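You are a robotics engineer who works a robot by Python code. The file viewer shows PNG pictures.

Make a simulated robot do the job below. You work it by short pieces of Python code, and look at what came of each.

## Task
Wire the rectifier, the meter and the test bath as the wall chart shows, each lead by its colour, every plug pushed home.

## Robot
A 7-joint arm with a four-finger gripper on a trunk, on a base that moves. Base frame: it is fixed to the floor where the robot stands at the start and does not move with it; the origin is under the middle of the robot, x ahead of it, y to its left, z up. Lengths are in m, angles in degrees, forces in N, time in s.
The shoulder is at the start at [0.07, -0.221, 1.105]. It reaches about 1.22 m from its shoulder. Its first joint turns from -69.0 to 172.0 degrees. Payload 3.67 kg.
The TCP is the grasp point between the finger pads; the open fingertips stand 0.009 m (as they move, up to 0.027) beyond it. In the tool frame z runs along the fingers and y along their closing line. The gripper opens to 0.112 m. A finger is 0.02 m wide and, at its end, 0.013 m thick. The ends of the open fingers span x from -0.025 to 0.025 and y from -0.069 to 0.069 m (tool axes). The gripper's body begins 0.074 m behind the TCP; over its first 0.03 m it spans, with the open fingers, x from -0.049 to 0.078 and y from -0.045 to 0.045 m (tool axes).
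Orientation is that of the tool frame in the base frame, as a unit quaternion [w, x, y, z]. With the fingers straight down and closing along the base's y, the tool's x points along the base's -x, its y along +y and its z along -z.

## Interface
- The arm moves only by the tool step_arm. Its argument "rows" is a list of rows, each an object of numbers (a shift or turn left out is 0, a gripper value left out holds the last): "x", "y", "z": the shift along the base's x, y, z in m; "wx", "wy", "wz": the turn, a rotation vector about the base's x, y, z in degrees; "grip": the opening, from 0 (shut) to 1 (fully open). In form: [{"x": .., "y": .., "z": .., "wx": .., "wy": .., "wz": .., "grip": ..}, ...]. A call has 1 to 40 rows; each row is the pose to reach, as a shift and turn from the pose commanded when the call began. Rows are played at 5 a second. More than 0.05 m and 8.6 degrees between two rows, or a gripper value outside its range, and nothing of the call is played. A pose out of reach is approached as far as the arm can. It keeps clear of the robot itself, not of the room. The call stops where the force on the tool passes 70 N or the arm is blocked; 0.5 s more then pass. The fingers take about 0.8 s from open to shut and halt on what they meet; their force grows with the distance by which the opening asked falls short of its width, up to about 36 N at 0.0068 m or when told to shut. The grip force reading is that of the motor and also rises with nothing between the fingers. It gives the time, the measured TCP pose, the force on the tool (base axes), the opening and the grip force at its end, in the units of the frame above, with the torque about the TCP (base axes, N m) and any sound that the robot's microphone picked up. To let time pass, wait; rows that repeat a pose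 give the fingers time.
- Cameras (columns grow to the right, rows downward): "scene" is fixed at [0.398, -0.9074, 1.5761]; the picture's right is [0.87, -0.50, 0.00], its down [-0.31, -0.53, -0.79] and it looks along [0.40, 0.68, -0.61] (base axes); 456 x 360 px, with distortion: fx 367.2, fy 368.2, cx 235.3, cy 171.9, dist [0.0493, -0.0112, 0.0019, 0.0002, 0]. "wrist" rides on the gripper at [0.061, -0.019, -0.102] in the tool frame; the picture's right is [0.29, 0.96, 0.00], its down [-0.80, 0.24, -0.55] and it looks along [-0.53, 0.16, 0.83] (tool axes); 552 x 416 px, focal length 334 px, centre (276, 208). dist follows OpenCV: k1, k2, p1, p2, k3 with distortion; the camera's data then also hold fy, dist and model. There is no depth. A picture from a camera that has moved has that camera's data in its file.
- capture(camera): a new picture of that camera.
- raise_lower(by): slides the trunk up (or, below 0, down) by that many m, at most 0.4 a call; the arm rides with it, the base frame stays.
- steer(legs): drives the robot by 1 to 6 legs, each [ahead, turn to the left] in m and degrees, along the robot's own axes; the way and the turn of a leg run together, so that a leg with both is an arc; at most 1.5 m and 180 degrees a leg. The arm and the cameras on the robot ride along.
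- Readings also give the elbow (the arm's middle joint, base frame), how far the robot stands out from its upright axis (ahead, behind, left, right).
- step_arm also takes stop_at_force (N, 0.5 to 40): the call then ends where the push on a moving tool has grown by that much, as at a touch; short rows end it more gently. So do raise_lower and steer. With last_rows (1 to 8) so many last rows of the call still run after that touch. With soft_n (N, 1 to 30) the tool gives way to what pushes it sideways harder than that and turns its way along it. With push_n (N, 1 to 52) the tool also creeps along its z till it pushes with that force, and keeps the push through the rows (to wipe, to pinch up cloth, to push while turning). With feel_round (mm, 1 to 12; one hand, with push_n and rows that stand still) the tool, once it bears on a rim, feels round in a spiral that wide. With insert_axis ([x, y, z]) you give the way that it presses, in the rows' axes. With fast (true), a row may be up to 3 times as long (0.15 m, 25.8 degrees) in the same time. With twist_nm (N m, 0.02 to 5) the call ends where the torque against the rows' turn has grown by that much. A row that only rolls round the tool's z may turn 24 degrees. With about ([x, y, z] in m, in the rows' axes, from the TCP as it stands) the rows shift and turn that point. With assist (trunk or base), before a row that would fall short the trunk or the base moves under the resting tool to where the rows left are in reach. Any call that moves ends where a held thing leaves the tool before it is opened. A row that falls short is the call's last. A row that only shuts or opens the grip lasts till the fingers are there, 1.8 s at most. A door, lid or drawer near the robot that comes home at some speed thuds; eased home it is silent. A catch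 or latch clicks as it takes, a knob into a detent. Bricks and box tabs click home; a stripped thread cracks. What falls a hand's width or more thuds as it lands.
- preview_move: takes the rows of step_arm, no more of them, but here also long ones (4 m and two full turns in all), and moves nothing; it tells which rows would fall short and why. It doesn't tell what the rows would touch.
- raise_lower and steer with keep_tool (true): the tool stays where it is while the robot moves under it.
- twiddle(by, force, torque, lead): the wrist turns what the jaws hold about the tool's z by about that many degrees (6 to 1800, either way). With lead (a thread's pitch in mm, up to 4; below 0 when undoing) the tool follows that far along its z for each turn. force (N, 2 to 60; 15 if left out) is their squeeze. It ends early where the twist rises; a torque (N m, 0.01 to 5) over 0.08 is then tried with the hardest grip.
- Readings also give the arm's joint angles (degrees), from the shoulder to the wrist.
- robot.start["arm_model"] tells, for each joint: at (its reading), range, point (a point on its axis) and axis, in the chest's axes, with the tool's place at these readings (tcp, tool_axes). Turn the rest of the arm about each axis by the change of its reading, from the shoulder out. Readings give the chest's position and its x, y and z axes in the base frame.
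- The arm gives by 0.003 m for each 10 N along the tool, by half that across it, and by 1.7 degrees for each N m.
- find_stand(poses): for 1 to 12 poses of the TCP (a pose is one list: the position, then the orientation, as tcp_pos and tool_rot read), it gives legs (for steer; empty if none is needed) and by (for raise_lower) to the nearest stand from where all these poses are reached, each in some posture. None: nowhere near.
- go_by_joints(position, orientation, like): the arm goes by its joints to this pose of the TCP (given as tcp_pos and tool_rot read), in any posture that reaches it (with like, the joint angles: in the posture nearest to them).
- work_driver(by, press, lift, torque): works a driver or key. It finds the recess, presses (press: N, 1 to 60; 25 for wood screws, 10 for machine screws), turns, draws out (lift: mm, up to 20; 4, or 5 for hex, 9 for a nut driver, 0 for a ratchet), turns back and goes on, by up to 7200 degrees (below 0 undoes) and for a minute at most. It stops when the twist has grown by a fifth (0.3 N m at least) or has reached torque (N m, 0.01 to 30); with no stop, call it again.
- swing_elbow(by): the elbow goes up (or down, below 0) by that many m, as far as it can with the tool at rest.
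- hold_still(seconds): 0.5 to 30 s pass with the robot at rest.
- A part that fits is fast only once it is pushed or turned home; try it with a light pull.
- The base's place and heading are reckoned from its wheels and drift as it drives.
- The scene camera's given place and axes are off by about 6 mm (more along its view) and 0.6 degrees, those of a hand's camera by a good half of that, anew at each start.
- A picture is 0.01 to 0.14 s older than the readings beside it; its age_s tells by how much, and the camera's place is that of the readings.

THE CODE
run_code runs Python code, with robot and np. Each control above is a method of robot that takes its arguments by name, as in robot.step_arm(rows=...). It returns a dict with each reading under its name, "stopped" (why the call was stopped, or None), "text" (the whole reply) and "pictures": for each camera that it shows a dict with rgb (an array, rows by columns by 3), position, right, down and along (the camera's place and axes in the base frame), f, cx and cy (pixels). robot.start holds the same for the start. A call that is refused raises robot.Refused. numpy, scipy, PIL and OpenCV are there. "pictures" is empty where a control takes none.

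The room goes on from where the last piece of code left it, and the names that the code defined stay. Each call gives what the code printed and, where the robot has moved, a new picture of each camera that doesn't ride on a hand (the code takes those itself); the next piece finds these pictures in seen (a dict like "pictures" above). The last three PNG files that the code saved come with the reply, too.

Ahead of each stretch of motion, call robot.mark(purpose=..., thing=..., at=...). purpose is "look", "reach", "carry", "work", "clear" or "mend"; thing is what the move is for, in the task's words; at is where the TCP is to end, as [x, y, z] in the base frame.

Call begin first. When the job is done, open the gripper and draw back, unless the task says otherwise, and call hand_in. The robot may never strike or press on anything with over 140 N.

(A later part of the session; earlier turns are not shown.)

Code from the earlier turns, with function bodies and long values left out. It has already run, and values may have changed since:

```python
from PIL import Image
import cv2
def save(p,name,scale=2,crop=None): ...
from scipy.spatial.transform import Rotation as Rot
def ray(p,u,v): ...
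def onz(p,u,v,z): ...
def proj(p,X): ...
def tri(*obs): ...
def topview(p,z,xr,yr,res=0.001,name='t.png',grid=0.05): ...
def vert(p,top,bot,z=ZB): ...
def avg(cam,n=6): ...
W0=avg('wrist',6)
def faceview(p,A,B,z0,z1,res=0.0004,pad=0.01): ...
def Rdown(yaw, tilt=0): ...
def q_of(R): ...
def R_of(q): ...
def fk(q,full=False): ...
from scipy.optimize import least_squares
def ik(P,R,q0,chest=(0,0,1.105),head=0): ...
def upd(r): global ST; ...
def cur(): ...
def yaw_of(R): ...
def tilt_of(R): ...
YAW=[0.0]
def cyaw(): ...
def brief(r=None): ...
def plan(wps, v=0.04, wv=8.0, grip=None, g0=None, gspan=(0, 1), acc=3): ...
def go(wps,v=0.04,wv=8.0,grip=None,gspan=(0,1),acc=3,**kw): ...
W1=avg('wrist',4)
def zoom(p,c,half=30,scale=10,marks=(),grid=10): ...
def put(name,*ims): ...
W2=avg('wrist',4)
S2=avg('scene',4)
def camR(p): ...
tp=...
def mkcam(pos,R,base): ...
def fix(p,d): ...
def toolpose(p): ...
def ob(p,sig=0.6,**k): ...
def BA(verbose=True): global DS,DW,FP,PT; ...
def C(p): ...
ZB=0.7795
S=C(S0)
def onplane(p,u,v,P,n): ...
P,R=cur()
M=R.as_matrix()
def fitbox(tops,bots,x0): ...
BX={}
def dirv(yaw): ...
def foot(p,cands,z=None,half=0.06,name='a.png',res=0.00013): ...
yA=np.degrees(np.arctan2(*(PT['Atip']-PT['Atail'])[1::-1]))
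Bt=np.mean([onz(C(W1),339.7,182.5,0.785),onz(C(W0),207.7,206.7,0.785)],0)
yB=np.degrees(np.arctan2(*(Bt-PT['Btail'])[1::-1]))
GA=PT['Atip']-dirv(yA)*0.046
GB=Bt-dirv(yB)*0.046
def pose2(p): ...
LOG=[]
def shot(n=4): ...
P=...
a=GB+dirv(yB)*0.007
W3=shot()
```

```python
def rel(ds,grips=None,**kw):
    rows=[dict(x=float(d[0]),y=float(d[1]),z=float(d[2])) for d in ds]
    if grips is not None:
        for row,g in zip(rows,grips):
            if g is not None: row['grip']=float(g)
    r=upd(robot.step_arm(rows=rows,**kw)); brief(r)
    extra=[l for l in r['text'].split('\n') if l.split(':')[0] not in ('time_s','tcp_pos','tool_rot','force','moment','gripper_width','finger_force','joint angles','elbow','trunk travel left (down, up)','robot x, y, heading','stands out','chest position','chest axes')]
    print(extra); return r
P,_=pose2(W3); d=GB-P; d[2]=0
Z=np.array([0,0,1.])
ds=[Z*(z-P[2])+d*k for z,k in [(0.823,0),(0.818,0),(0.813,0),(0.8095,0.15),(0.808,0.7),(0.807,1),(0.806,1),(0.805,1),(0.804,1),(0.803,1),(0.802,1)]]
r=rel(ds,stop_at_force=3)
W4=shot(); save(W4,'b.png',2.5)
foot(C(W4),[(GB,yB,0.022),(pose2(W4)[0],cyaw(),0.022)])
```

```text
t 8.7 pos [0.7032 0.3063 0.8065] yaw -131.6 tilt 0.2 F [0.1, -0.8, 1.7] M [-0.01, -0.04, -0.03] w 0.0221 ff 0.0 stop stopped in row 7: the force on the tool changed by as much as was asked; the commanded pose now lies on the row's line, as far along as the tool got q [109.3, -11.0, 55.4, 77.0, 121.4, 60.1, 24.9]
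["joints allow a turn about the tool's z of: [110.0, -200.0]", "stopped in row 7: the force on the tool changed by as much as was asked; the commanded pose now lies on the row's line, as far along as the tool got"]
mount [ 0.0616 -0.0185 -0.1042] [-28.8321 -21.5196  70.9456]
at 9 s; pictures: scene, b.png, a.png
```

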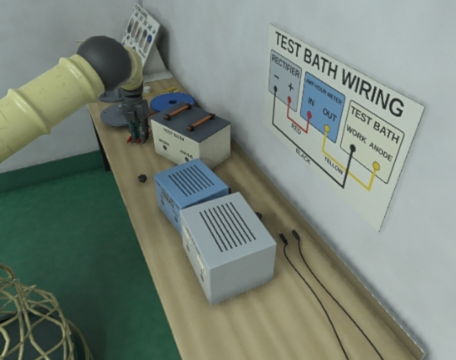

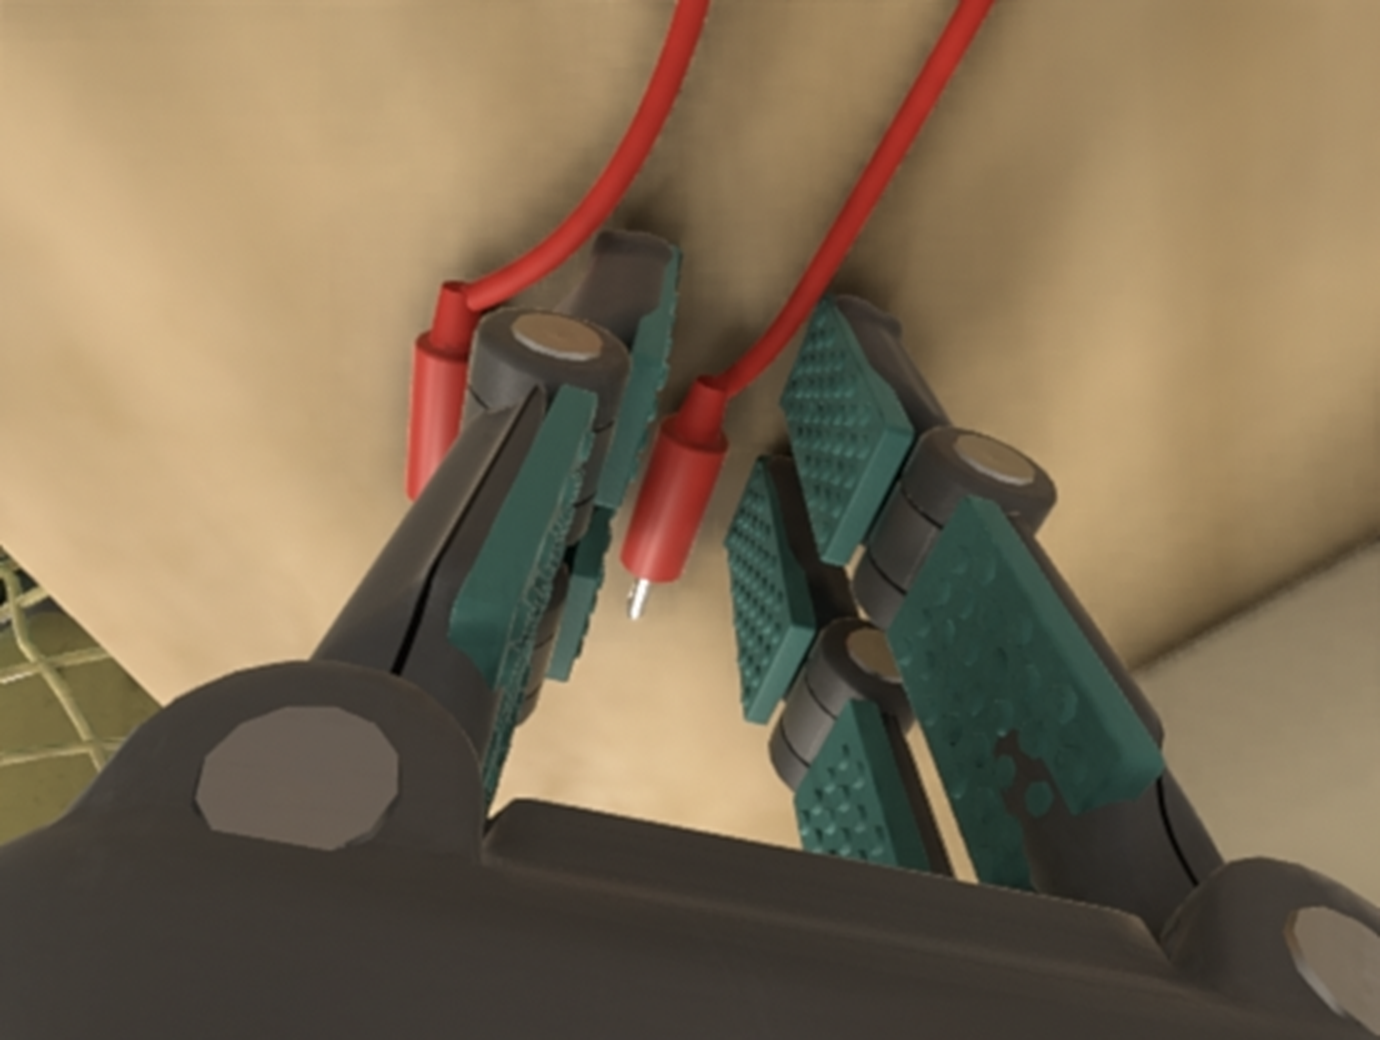

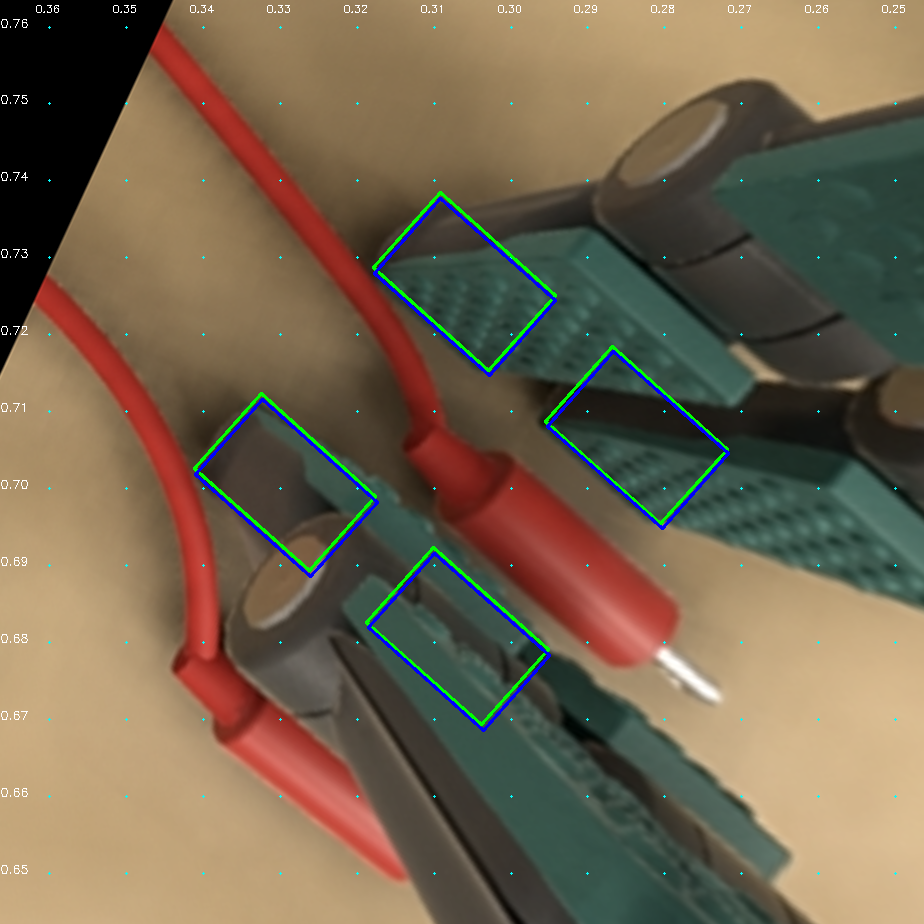

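```python
r=rel([Z*0.0008]*3,grips=[None,0,0])
W5=shot(); save(W5,'b.png',2.5); put('a.png',zoom(W5,(275,195),70,7))
```

```text
t 9.6 pos [0.704  0.3084 0.8089] yaw -131.6 tilt -0.4 F [-0.1, -0.8, -0.4] M [0.02, -0.02, 0.02] w 0.0125 ff 35.9 stop None q [109.3, -11.0, 55.5, 77.0, 121.2, 59.7, 25.0]
['mean force: [0.17, -0.29, -0.01]', "joints allow a turn about the tool's z of: [110.0, -200.0]"]
mount [ 0.0611 -0.0181 -0.1019] [-28.8694 -21.5389  70.9922]
zoom origin 205 125 scale 7
at 10 s; pictures: scene, b.png, a.png
```

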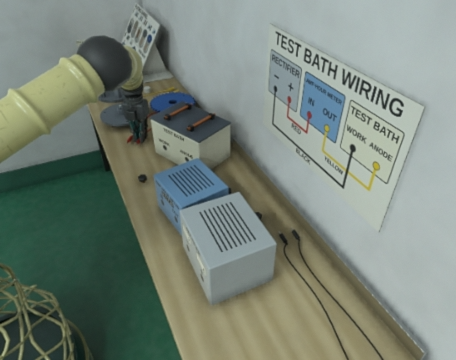

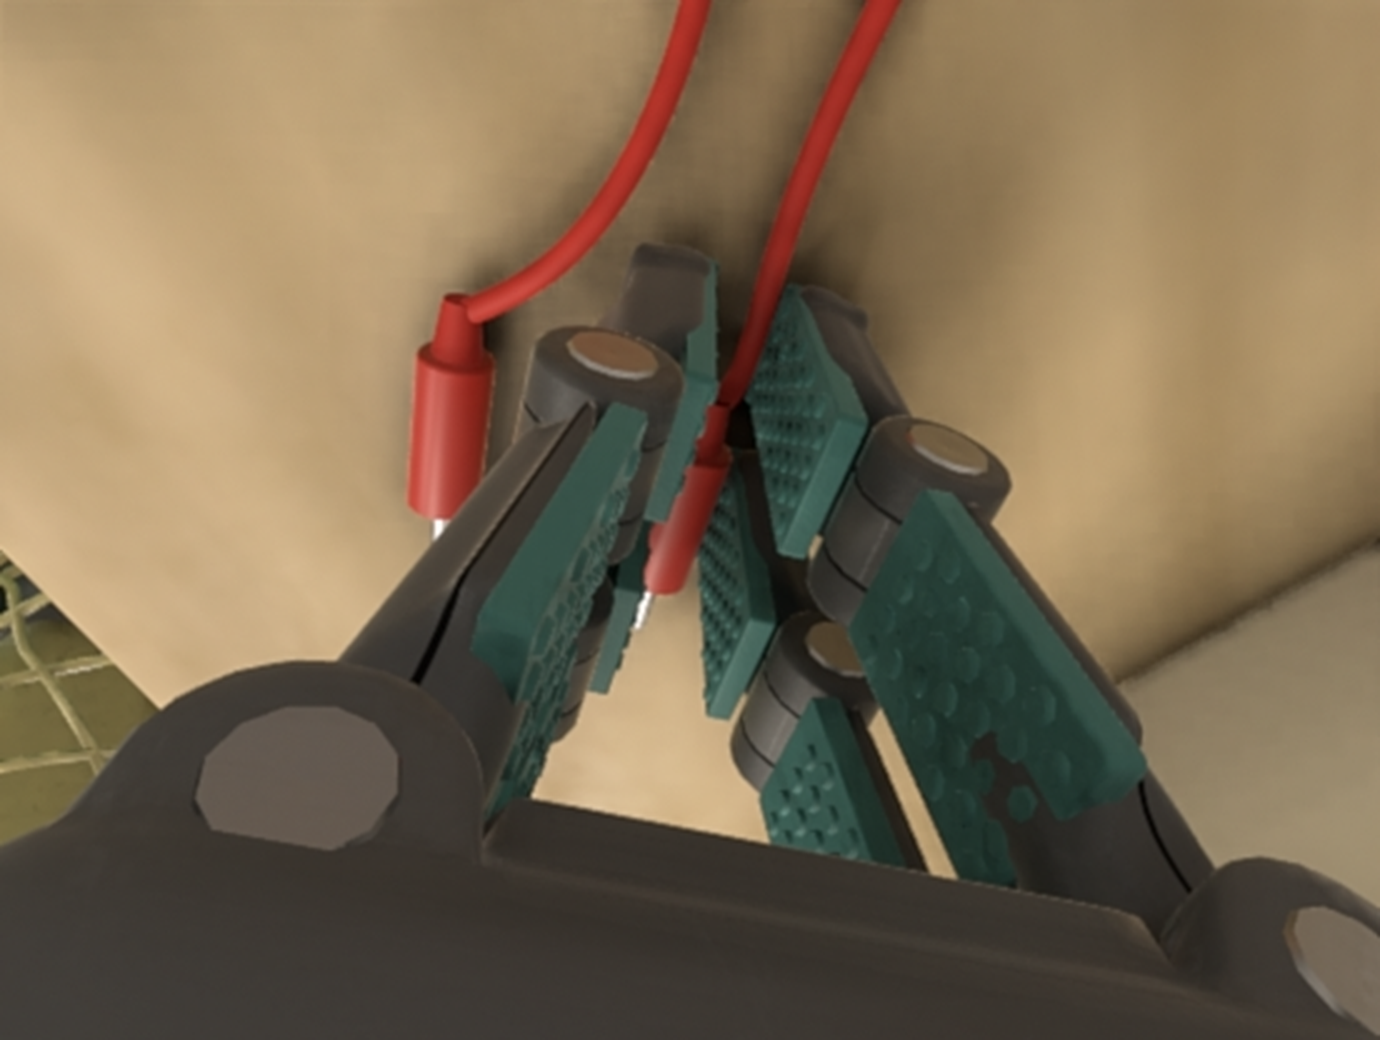

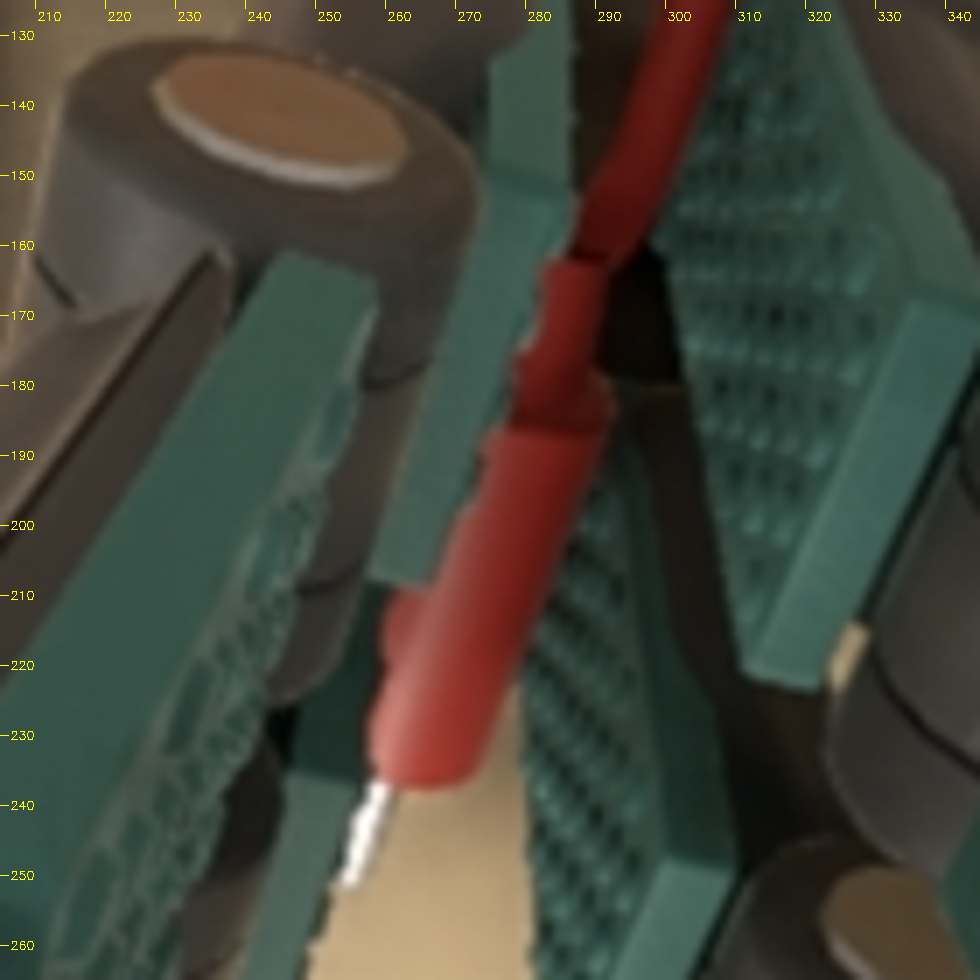

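```python
robot.mark(purpose='carry',thing='red lead, first plug, to the meter IN',at=[0.575,-0.121,0.846])
r=go([[0.695,0.295,0.91,-115],[0.60,0.13,1.21,-20]])
W6=shot(); save(W6,'b.png',2.5); S6=avg('scene',4); save(S6,'a.png',6,(70,60,230,220))
```

```text
t 13.5 pos [0.6004 0.128  1.2106] yaw -20.0 tilt 0.4 F [0.3, -0.2, -0.8] M [0.04, -0.02, 0.01] w 0.0125 ff 35.6 stop None q [123.4, 17.1, 88.0, 97.9, 122.3, 93.1, -78.8]
mount [ 0.0615 -0.018  -0.1035] [-28.8897 -21.5078  70.988 ]
at 14 s; pictures: scene, b.png, a.png
```

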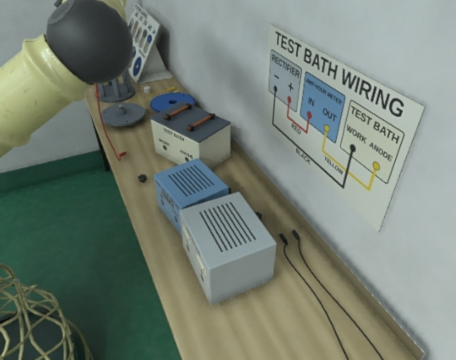

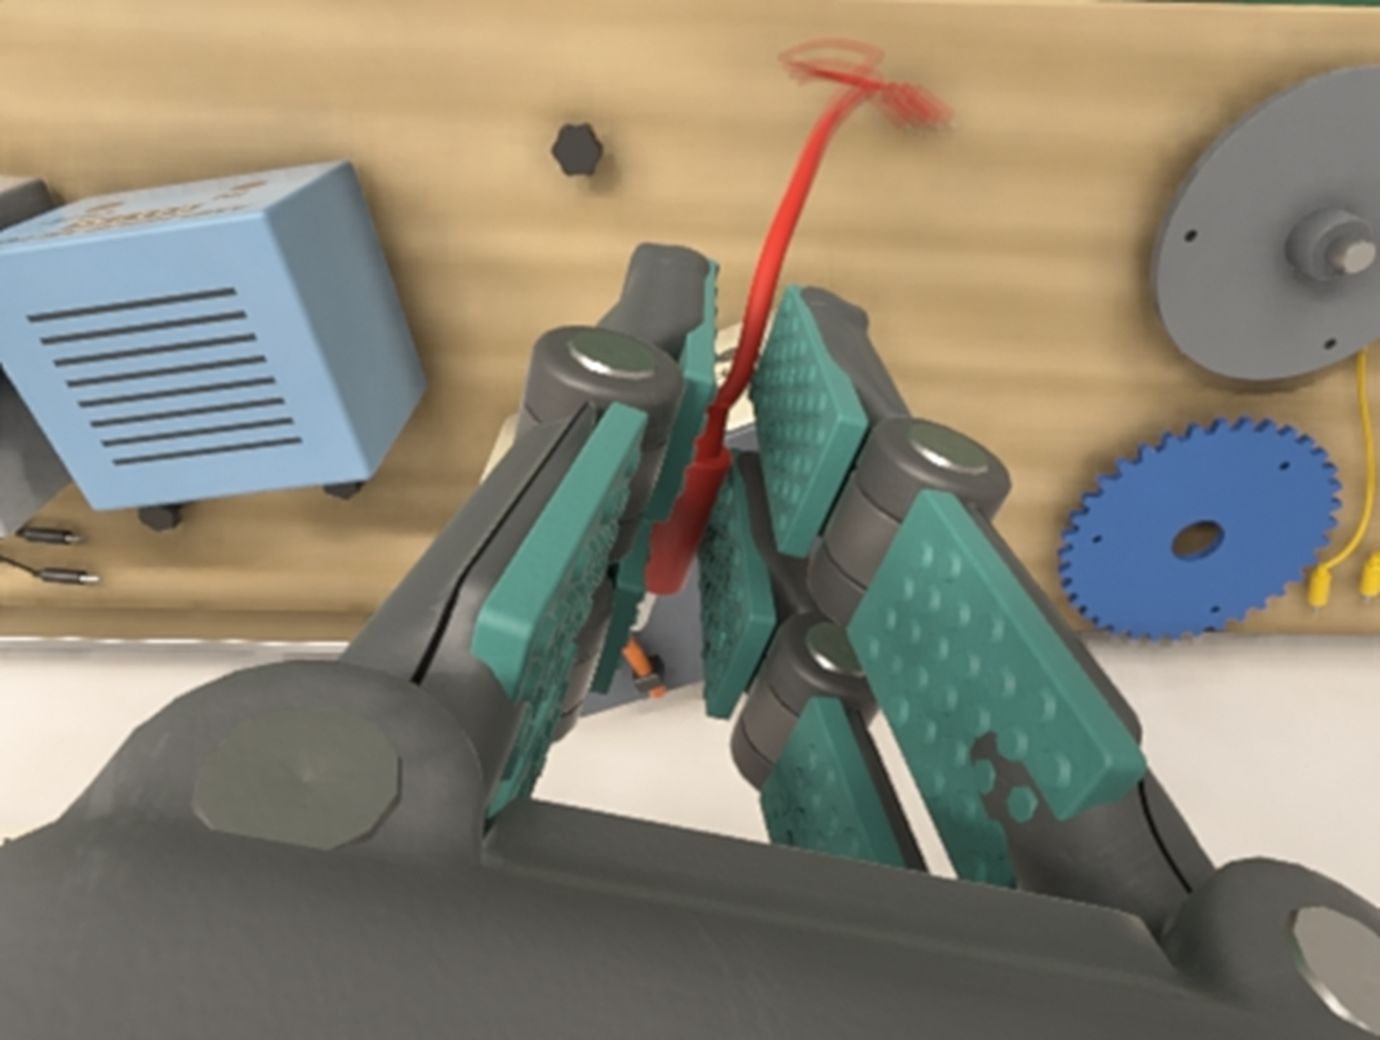

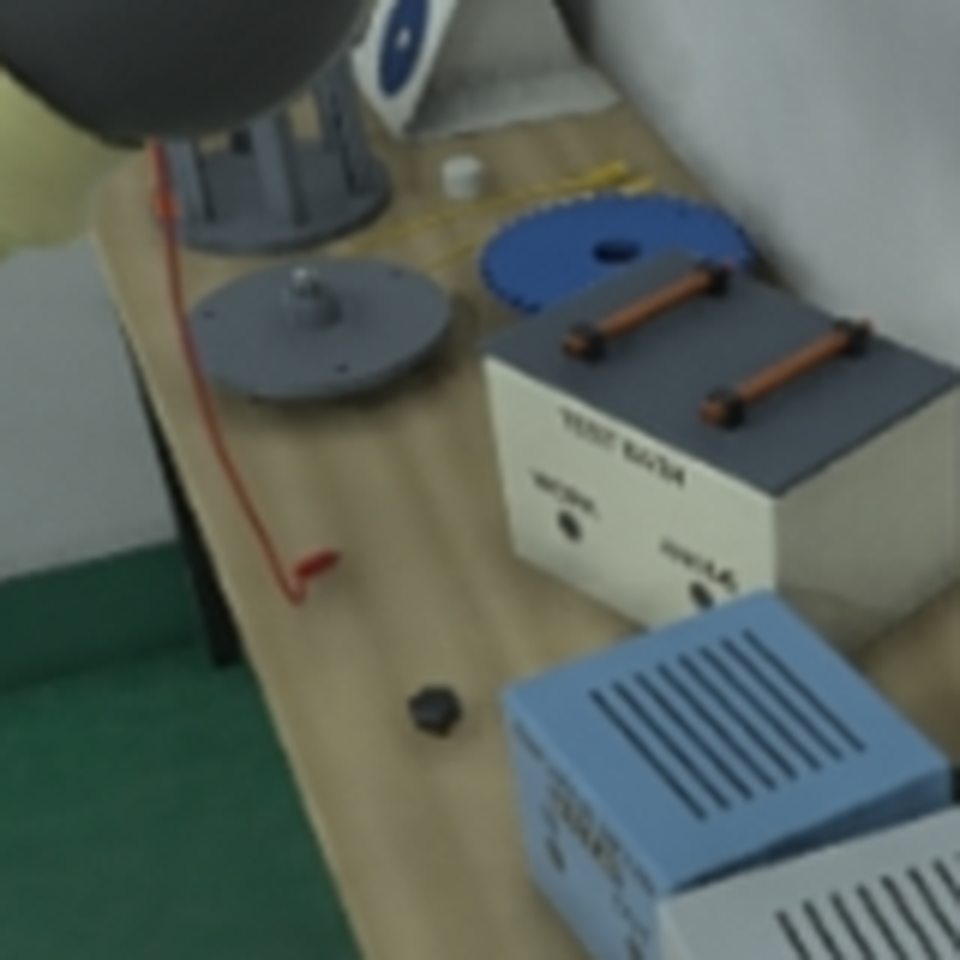

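```python
W6=shot(3); S6=avg('scene',3)
topview(C(W6),ZB+.005,(0.5,1.08),(-0.5,0.75),0.0008,'a.png')
topview(C(W6),ZB+.005,(0.52,0.72),(0.0,0.3),0.0003,'b.png',0.02)
save(S6,'c.png',6,(70,60,230,220))
```

```text
mount [ 0.0616 -0.0179 -0.1035] [-28.8926 -21.5269  71.0231]
at 14 s; pictures: a.png, b.png, c.png
```

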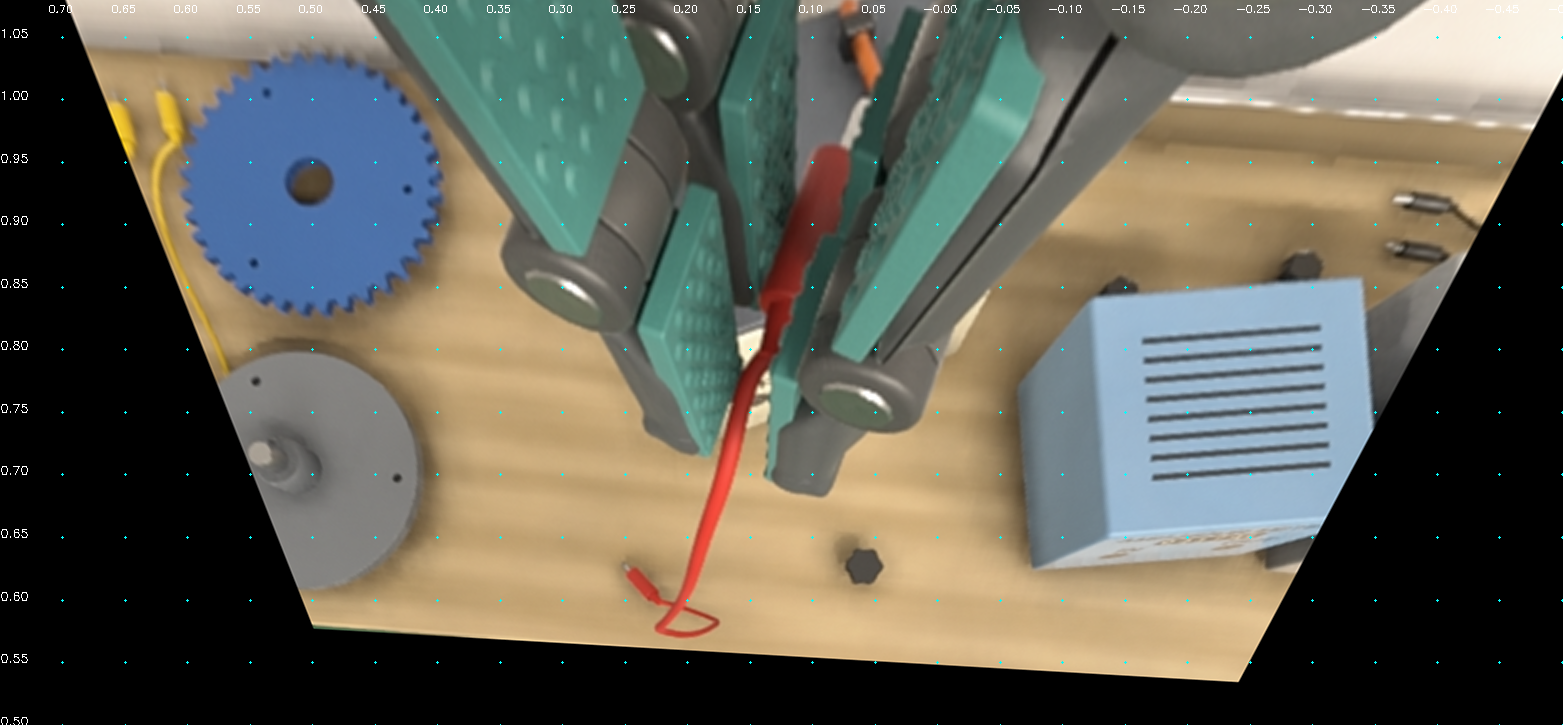

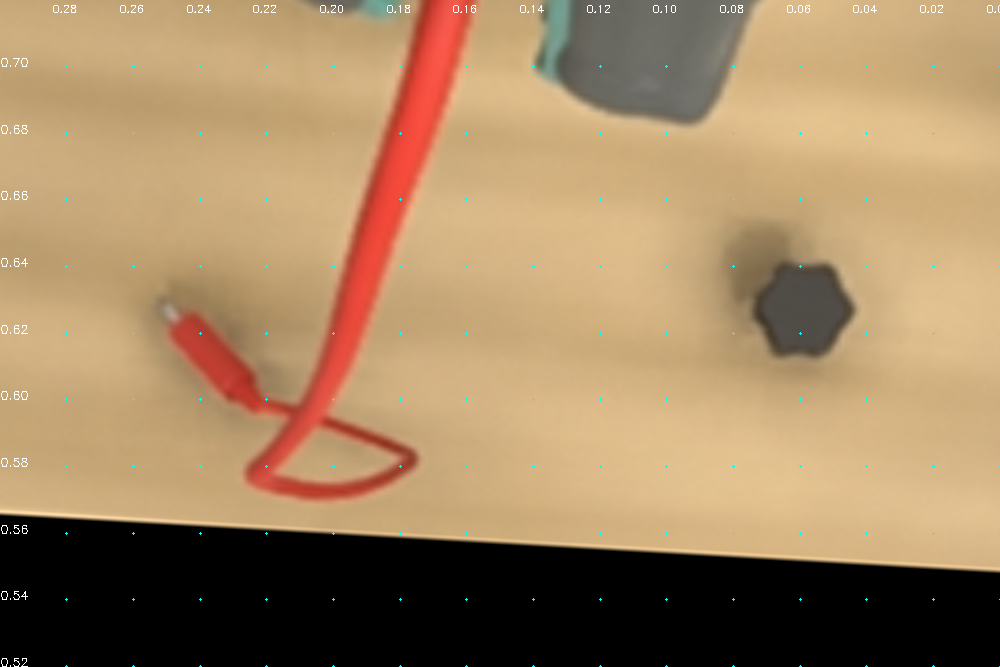

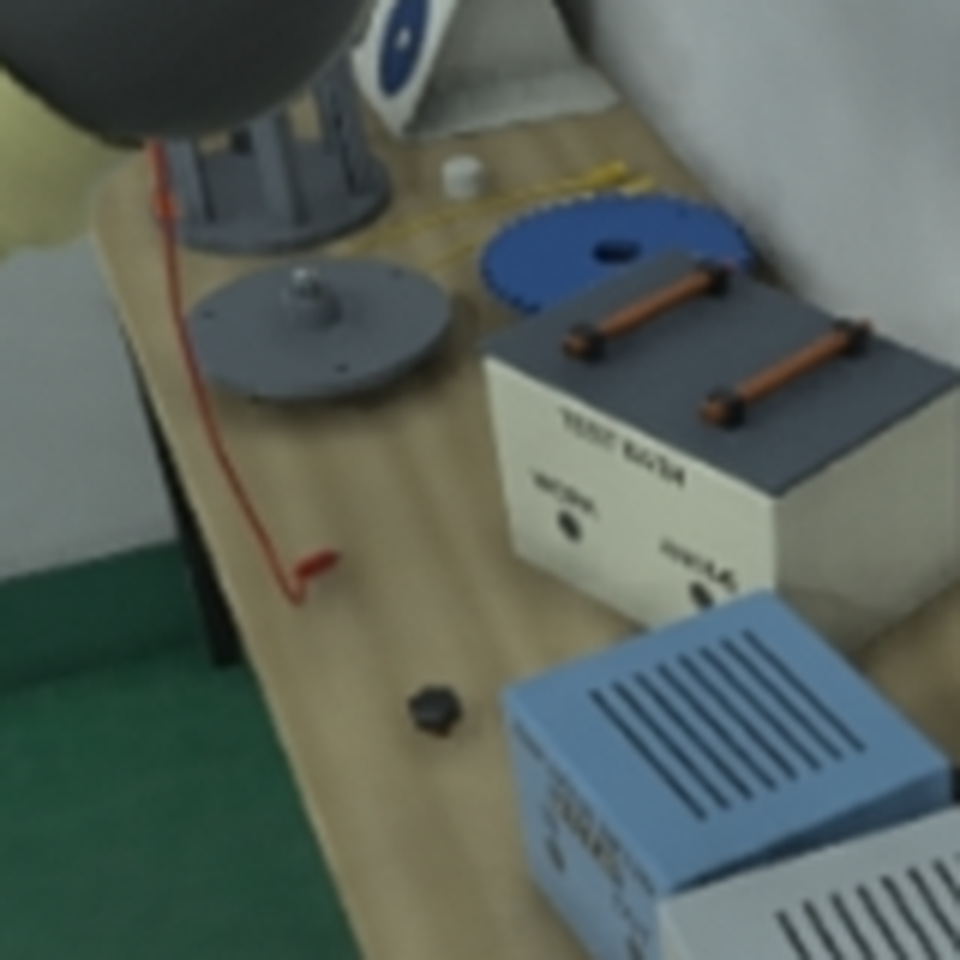

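```python
def shaped(wps,v=0.04,wv=8.0,box=7):
    P0,R0=cur(); rows,X=plan(wps,v,wv,acc=1)
    x0=np.r_[P0,cyaw(),tilt_of(R0)]
    Y=np.vstack([np.tile(x0,(box-1,1)),X,np.tile(X[-1],(box-1,1))])
    X=np.array([Y[i:i+box].mean(0) for i in range(len(Y)-box+1)])
    rows=[]
    for x in X:
        d=x[:3]-P0; w=(Rdown(x[3],x[4])*R0.inv()).as_rotvec(degrees=True)
        rows.append({a:float(b) for a,b in dict(x=d[0],y=d[1],z=d[2],wx=w[0],wy=w[1],wz=w[2]).items()})
    return rows,X
def play(rows,X,**kw):
    r=upd(robot.step_arm(rows=rows,**kw)); YAW[0]=X[-1][3]; brief(r); return r
rows,X=shaped([[0.595,0.17,1.35,-20],[0.57,0.0,1.39,-20],[0.56,-0.5,1.38,-25],[0.70,-0.67,1.36,-35]])
print(len(rows)); print(robot.preview_move(rows=rows)['text'])
```

```text
33
every row is in reach
at 14 s; pictures: scene
```

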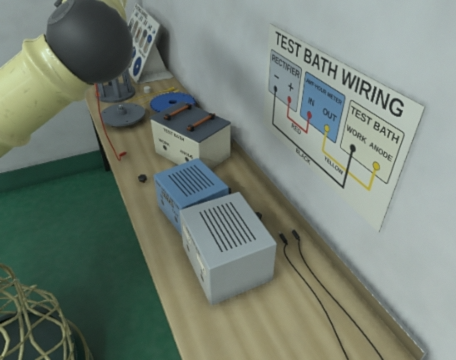

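```python
robot.mark(purpose='carry',thing='red lead, first plug, to the rectifier +',at=[0.565,-0.405,0.846])
r=play(rows,X)
W7=shot(1); save(W7,'b.png',2.5); S7=avg('scene',1); save(S7,'a.png',3)
topview(C(W7),ZB+.005,(0.45,1.0),(-1.0,-0.2),0.0007,'c.png')
```

```text
t 21.8 pos [ 0.6984 -0.6675  1.3594] yaw -34.8 tilt -0.0 F [0.6, -0.4, -0.2] M [-0.03, 0.01, 0.01] w 0.0125 ff 35.2 stop None q [150.5, 51.8, 43.5, 59.2, 115.4, 112.1, -147.5]
mount [ 0.0604 -0.0179 -0.1034] [-28.7758 -21.5254  71.061 ]
at 22 s; pictures: scene, b.png, a.png, c.png
```

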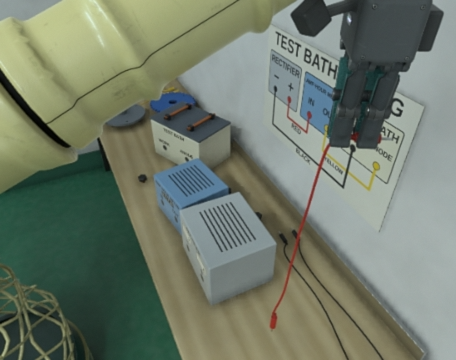

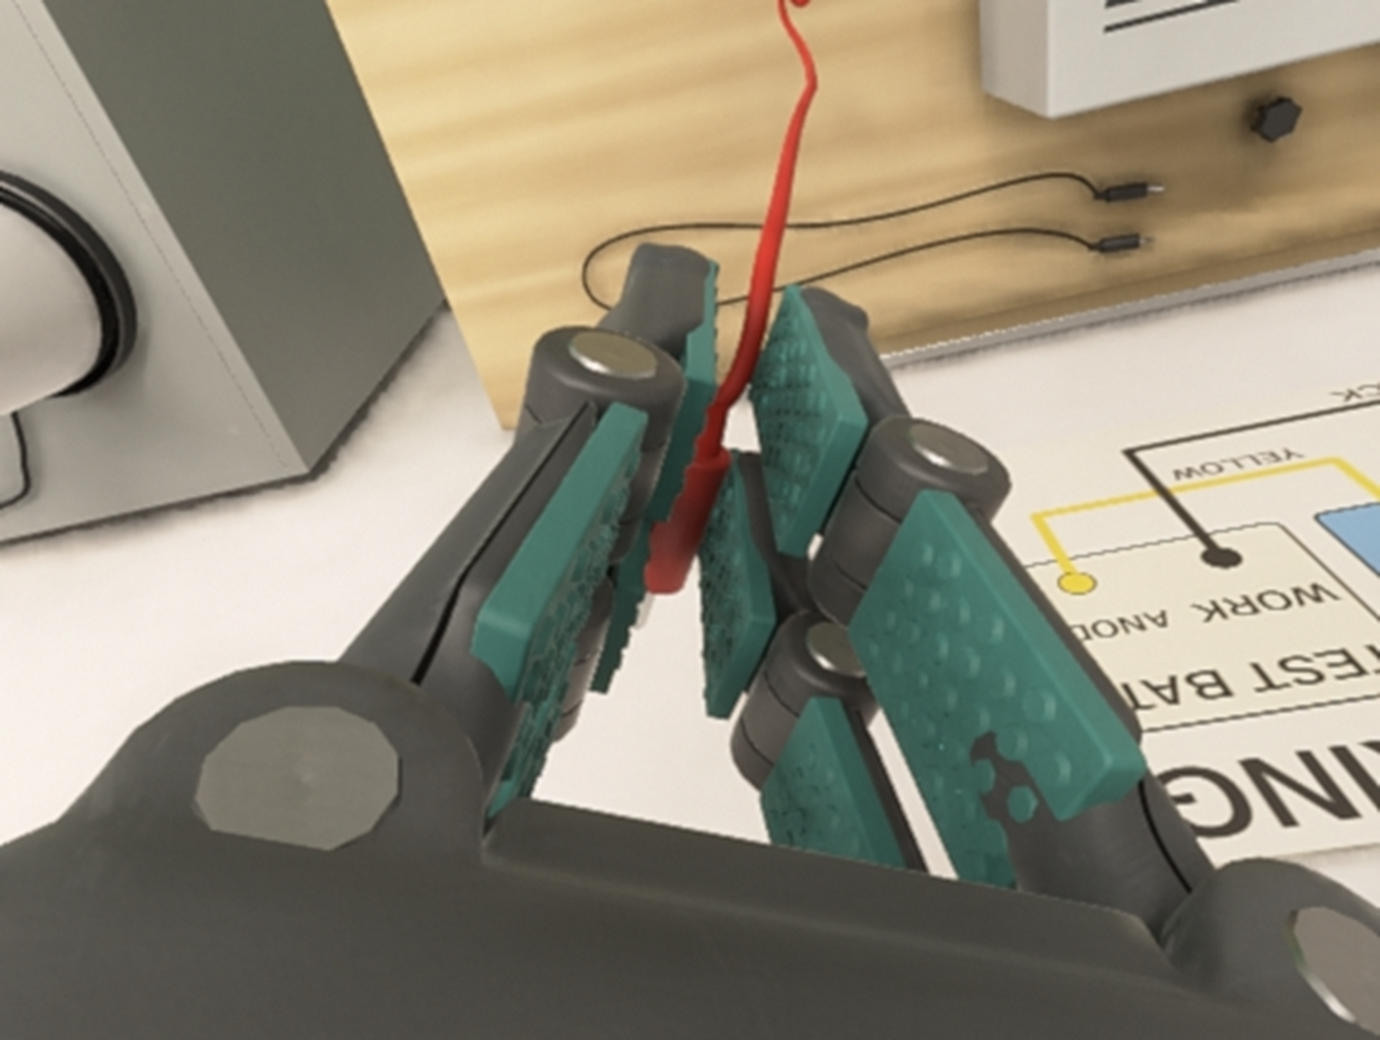

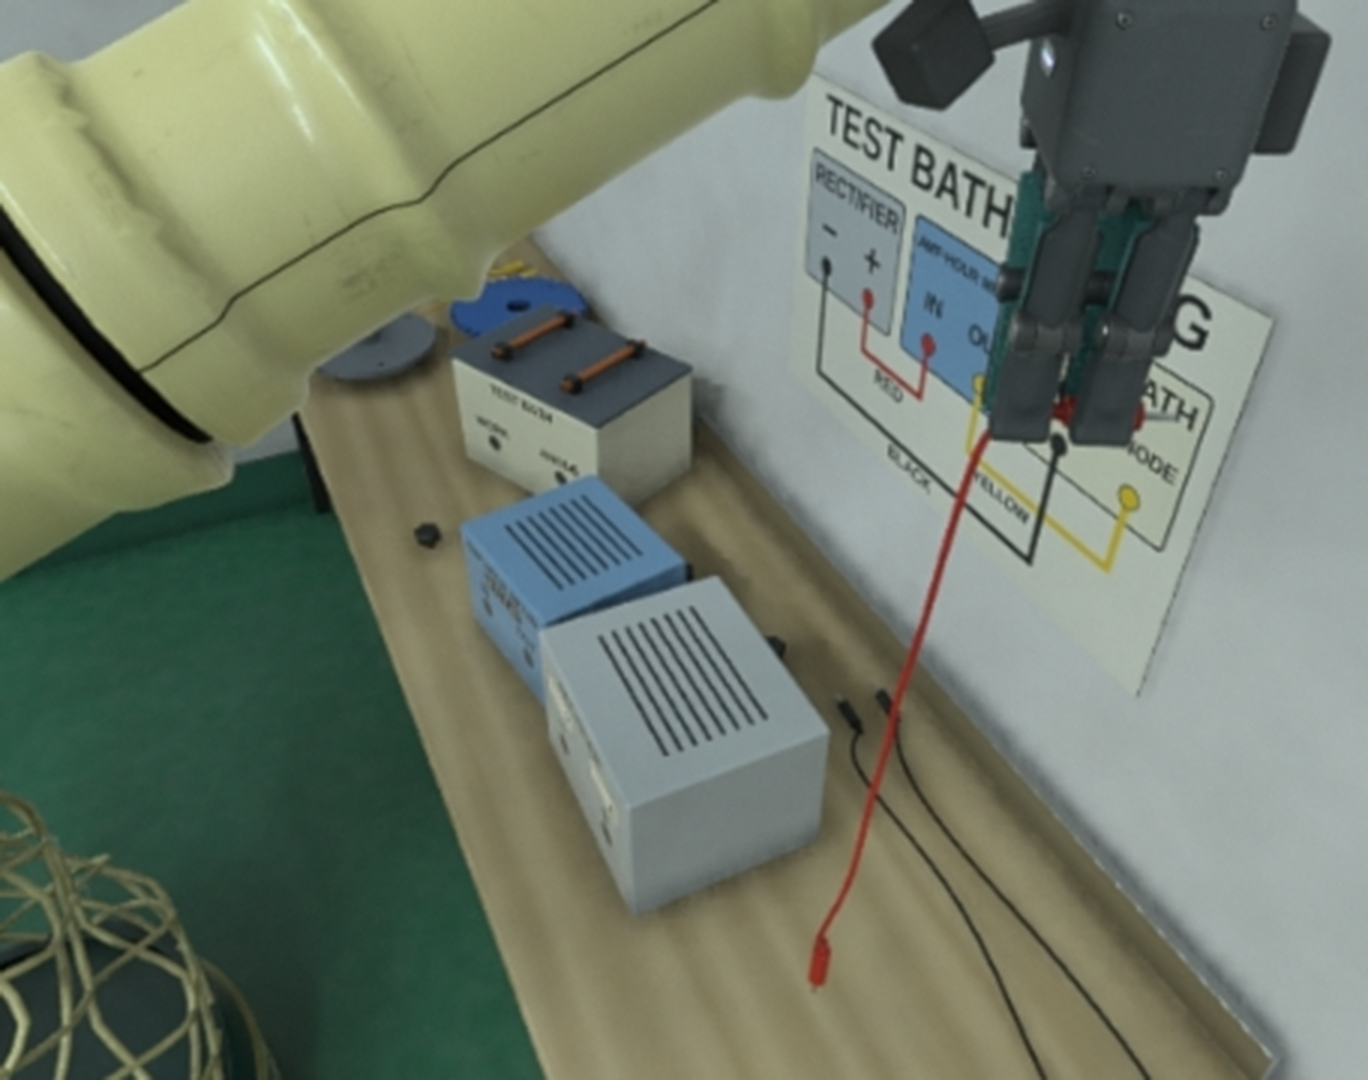

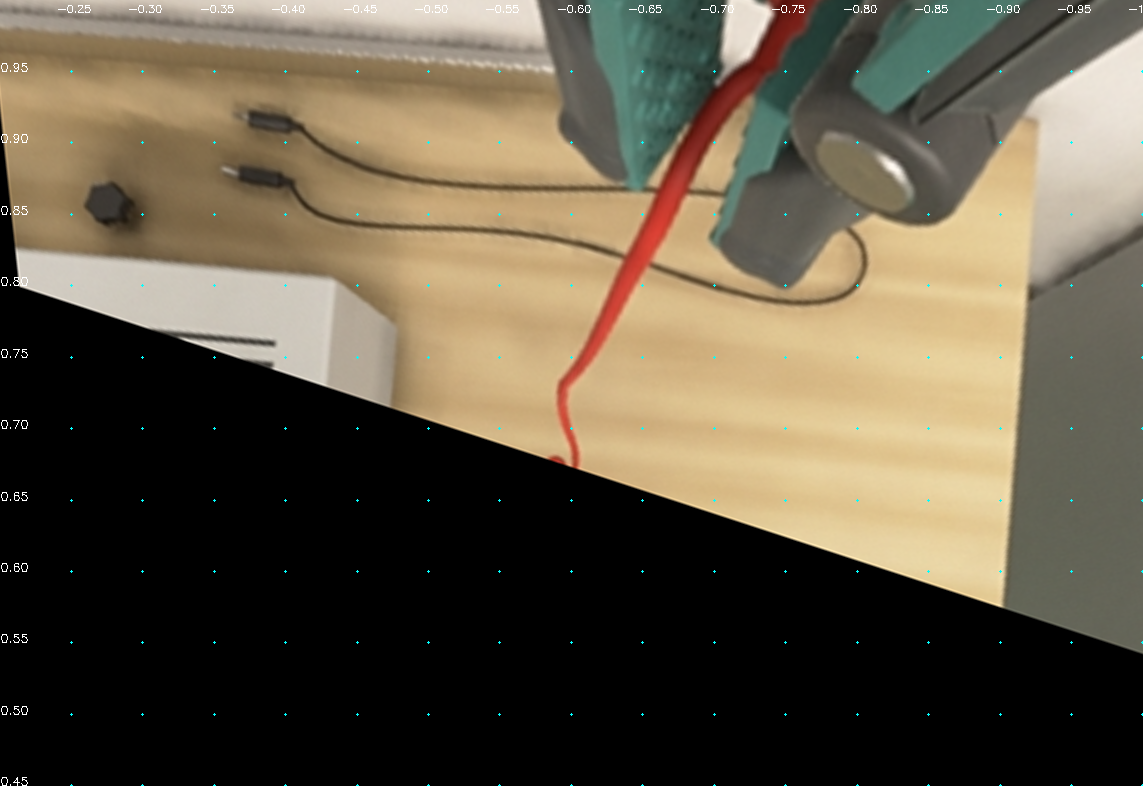

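```python
import time
ims=[]
for k in range(6):
    p=avg('scene',1); ims.append(np.asarray(p['rgb'])[270:360,235:325]); time.sleep(0.2)
Image.fromarray(np.hstack(ims)).resize((1620,270),Image.BICUBIC).save('b.png')
S7=avg('scene',4); W7=shot(3)
P,R=pose2(W7)
mk=proj(C(S7),P+R.apply([[-0.046,0,0.0215],[-0.032,0,0.0215],[-0.025,-0.019,0.026],[0.025,-0.019,0.026],[-0.049,-0.015,-0.083]]))
put('a.png',zoom(S7,(362,135),36,14,mk)); put('c.png',zoom(S7,(420,40),36,14,mk))
```

```text
mount [ 0.0601 -0.0182 -0.1033] [-28.7855 -21.4766  71.0648]
zoom origin 326 99 scale 14
zoom origin 384 4 scale 14
at 25 s; pictures: b.png, a.png, c.png
```

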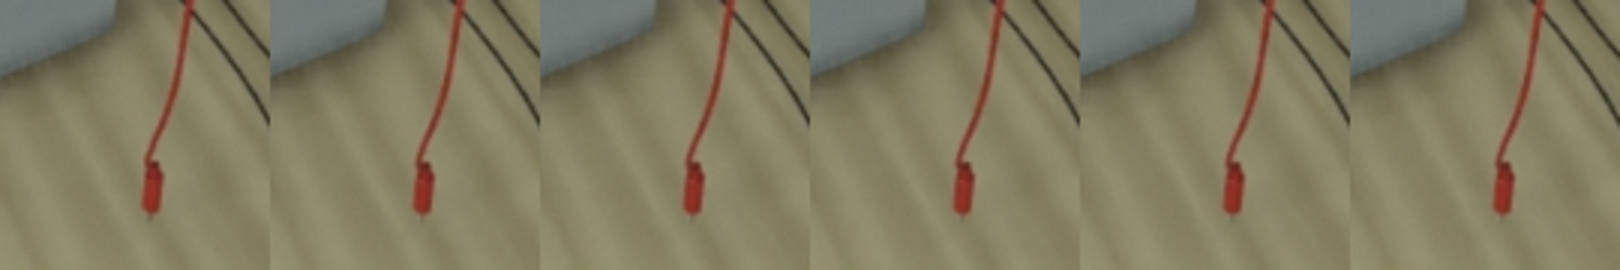

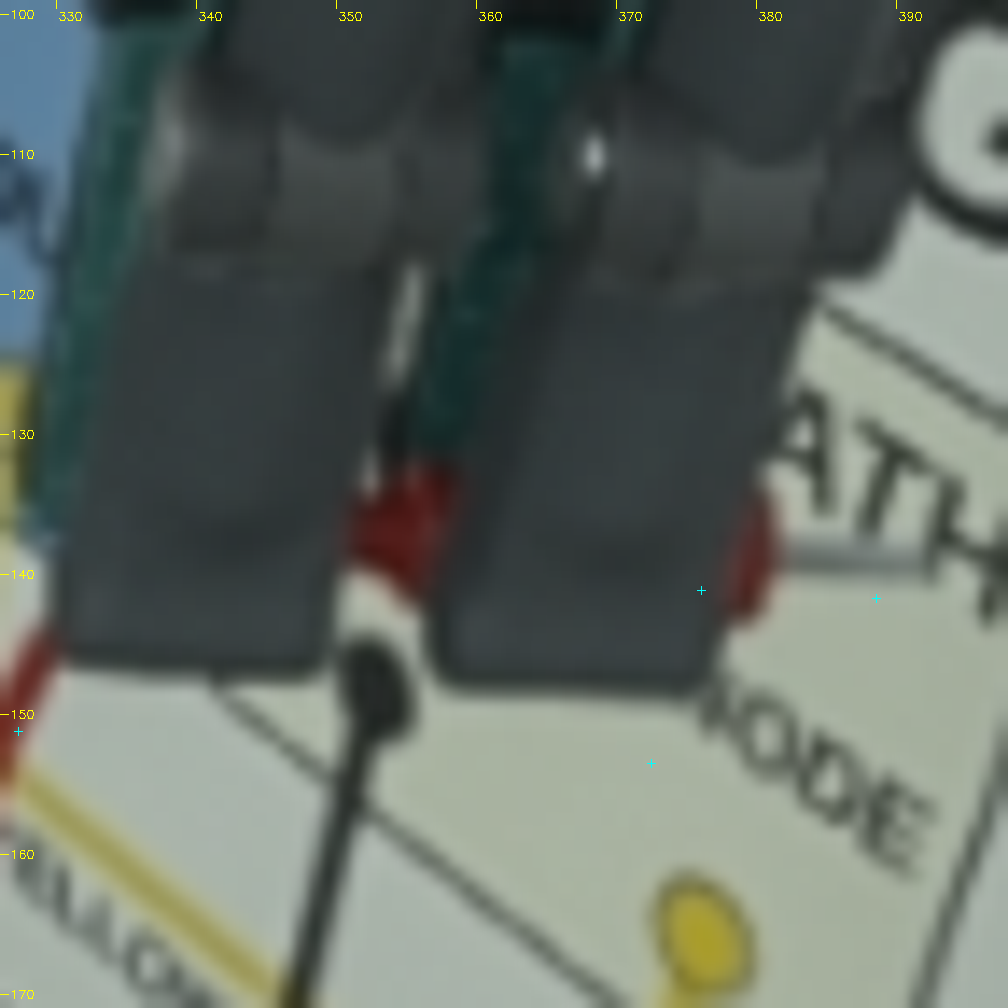

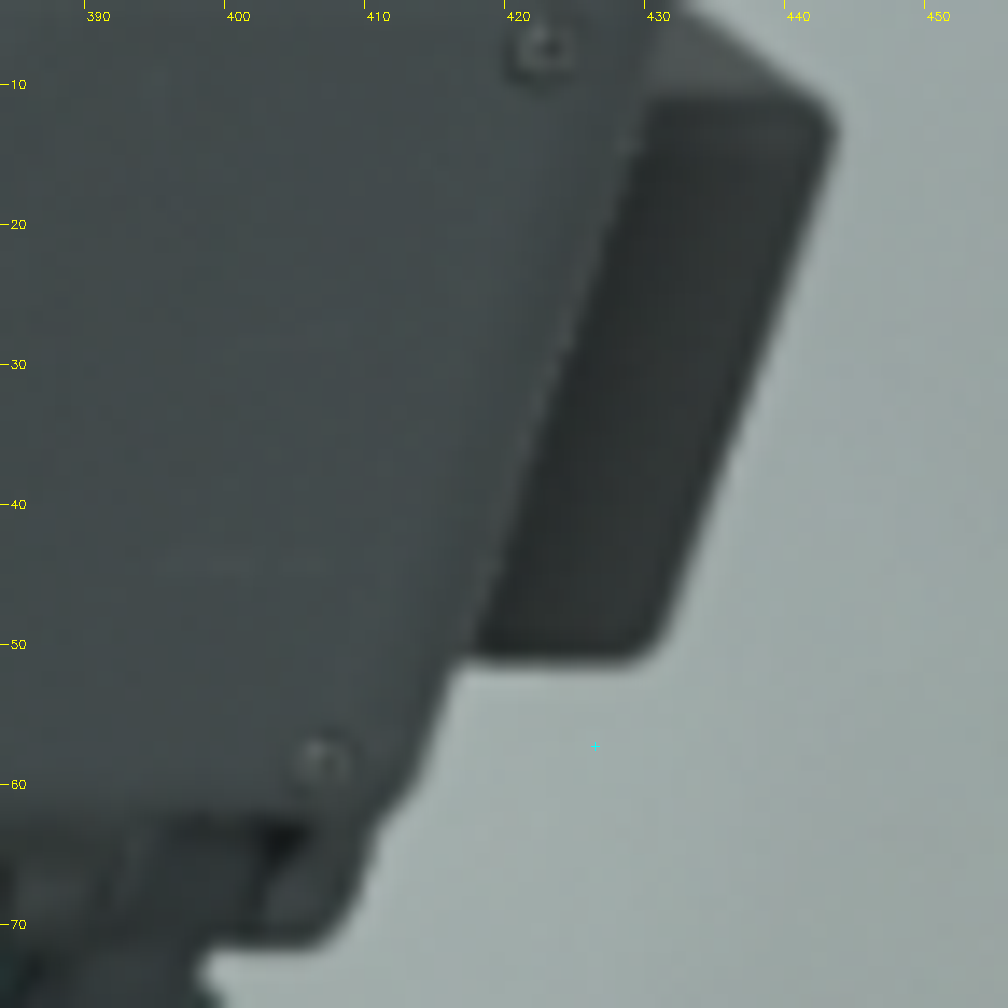

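```python
P,R=pose2(W7); M=R.as_matrix()
for uv,y in [((413.5,60),-0.028),((409.5,68),-0.03),((431,51),-0.015),((389.5,116),-0.025)]:
    print(R.inv().apply(onplane(C(S7),uv[0]-4.4,uv[1]+2.4,P+y*M[:,1],M[:,1])-P))
for z in (0.80,0.82,0.84,0.86): 
    X=onz(C(S7),235+150/3,270+221/3,z); print(X,proj(C(W7),X))
save(W7,'a.png',4,(220,0,400,140))
rows,X=shaped([[0.745,-0.745,1.325,-45,8],[0.725,-0.715,1.26,-45,6],[0.68,-0.63,1.17,-35,3],[0.60,-0.50,1.03,-18,0],[0.535,-0.385,0.93,-5,0]],v=0.03,box=5)
print(len(rows)); print(robot.preview_move(rows=rows)['text'])
```

```text
[-0.0296 -0.028  -0.0826]
[-0.0276 -0.03   -0.0758]
[-0.0478 -0.015  -0.0867]
[-0.0248 -0.025  -0.0223]
[ 0.6982 -0.6294  0.8   ] [301.5809  22.6622]
[ 0.6906 -0.6366  0.82  ] [296.8404  20.2365]
[ 0.6829 -0.6439  0.84  ] [291.7596  17.6368]
[ 0.6752 -0.6511  0.86  ] [286.3005  14.8435]
27
every row is in reach
at 25 s; pictures: scene, a.png
```

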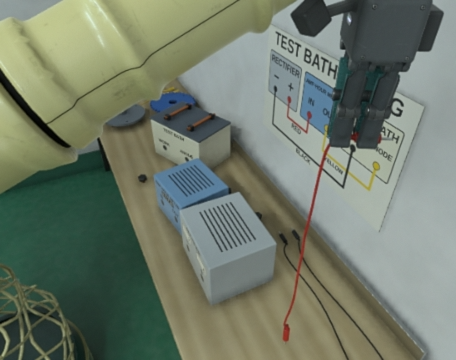

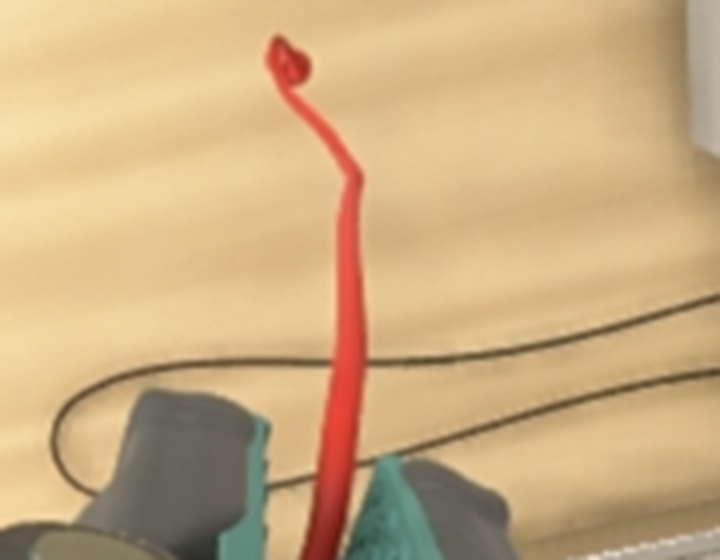

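```python
rows,X=shaped([[0.745,-0.745,1.315,-45,8],[0.725,-0.715,1.25,-45,6],[0.675,-0.63,1.16,-40,3],[0.565,-0.485,0.98,-33,0]],v=0.03,box=5)
r=play(rows,X)
time.sleep(0.8)
W8=shot(3); save(W8,'b.png',2.5); S8=avg('scene',3); save(S8,'a.png',3)
```

```text
t 30.6 pos [ 0.5659 -0.485   0.9801] yaw -33.4 tilt -0.3 F [-0.2, -0.4, -0.1] M [0.01, 0.03, 0.05] w 0.0125 ff 35.6 stop None q [152.6, 79.3, 33.4, 119.2, 101.3, 90.1, -112.0]
mount [ 0.0617 -0.0188 -0.1032] [-28.9014 -21.3809  71.0815]
at 31 s; pictures: scene, b.png, a.png
```

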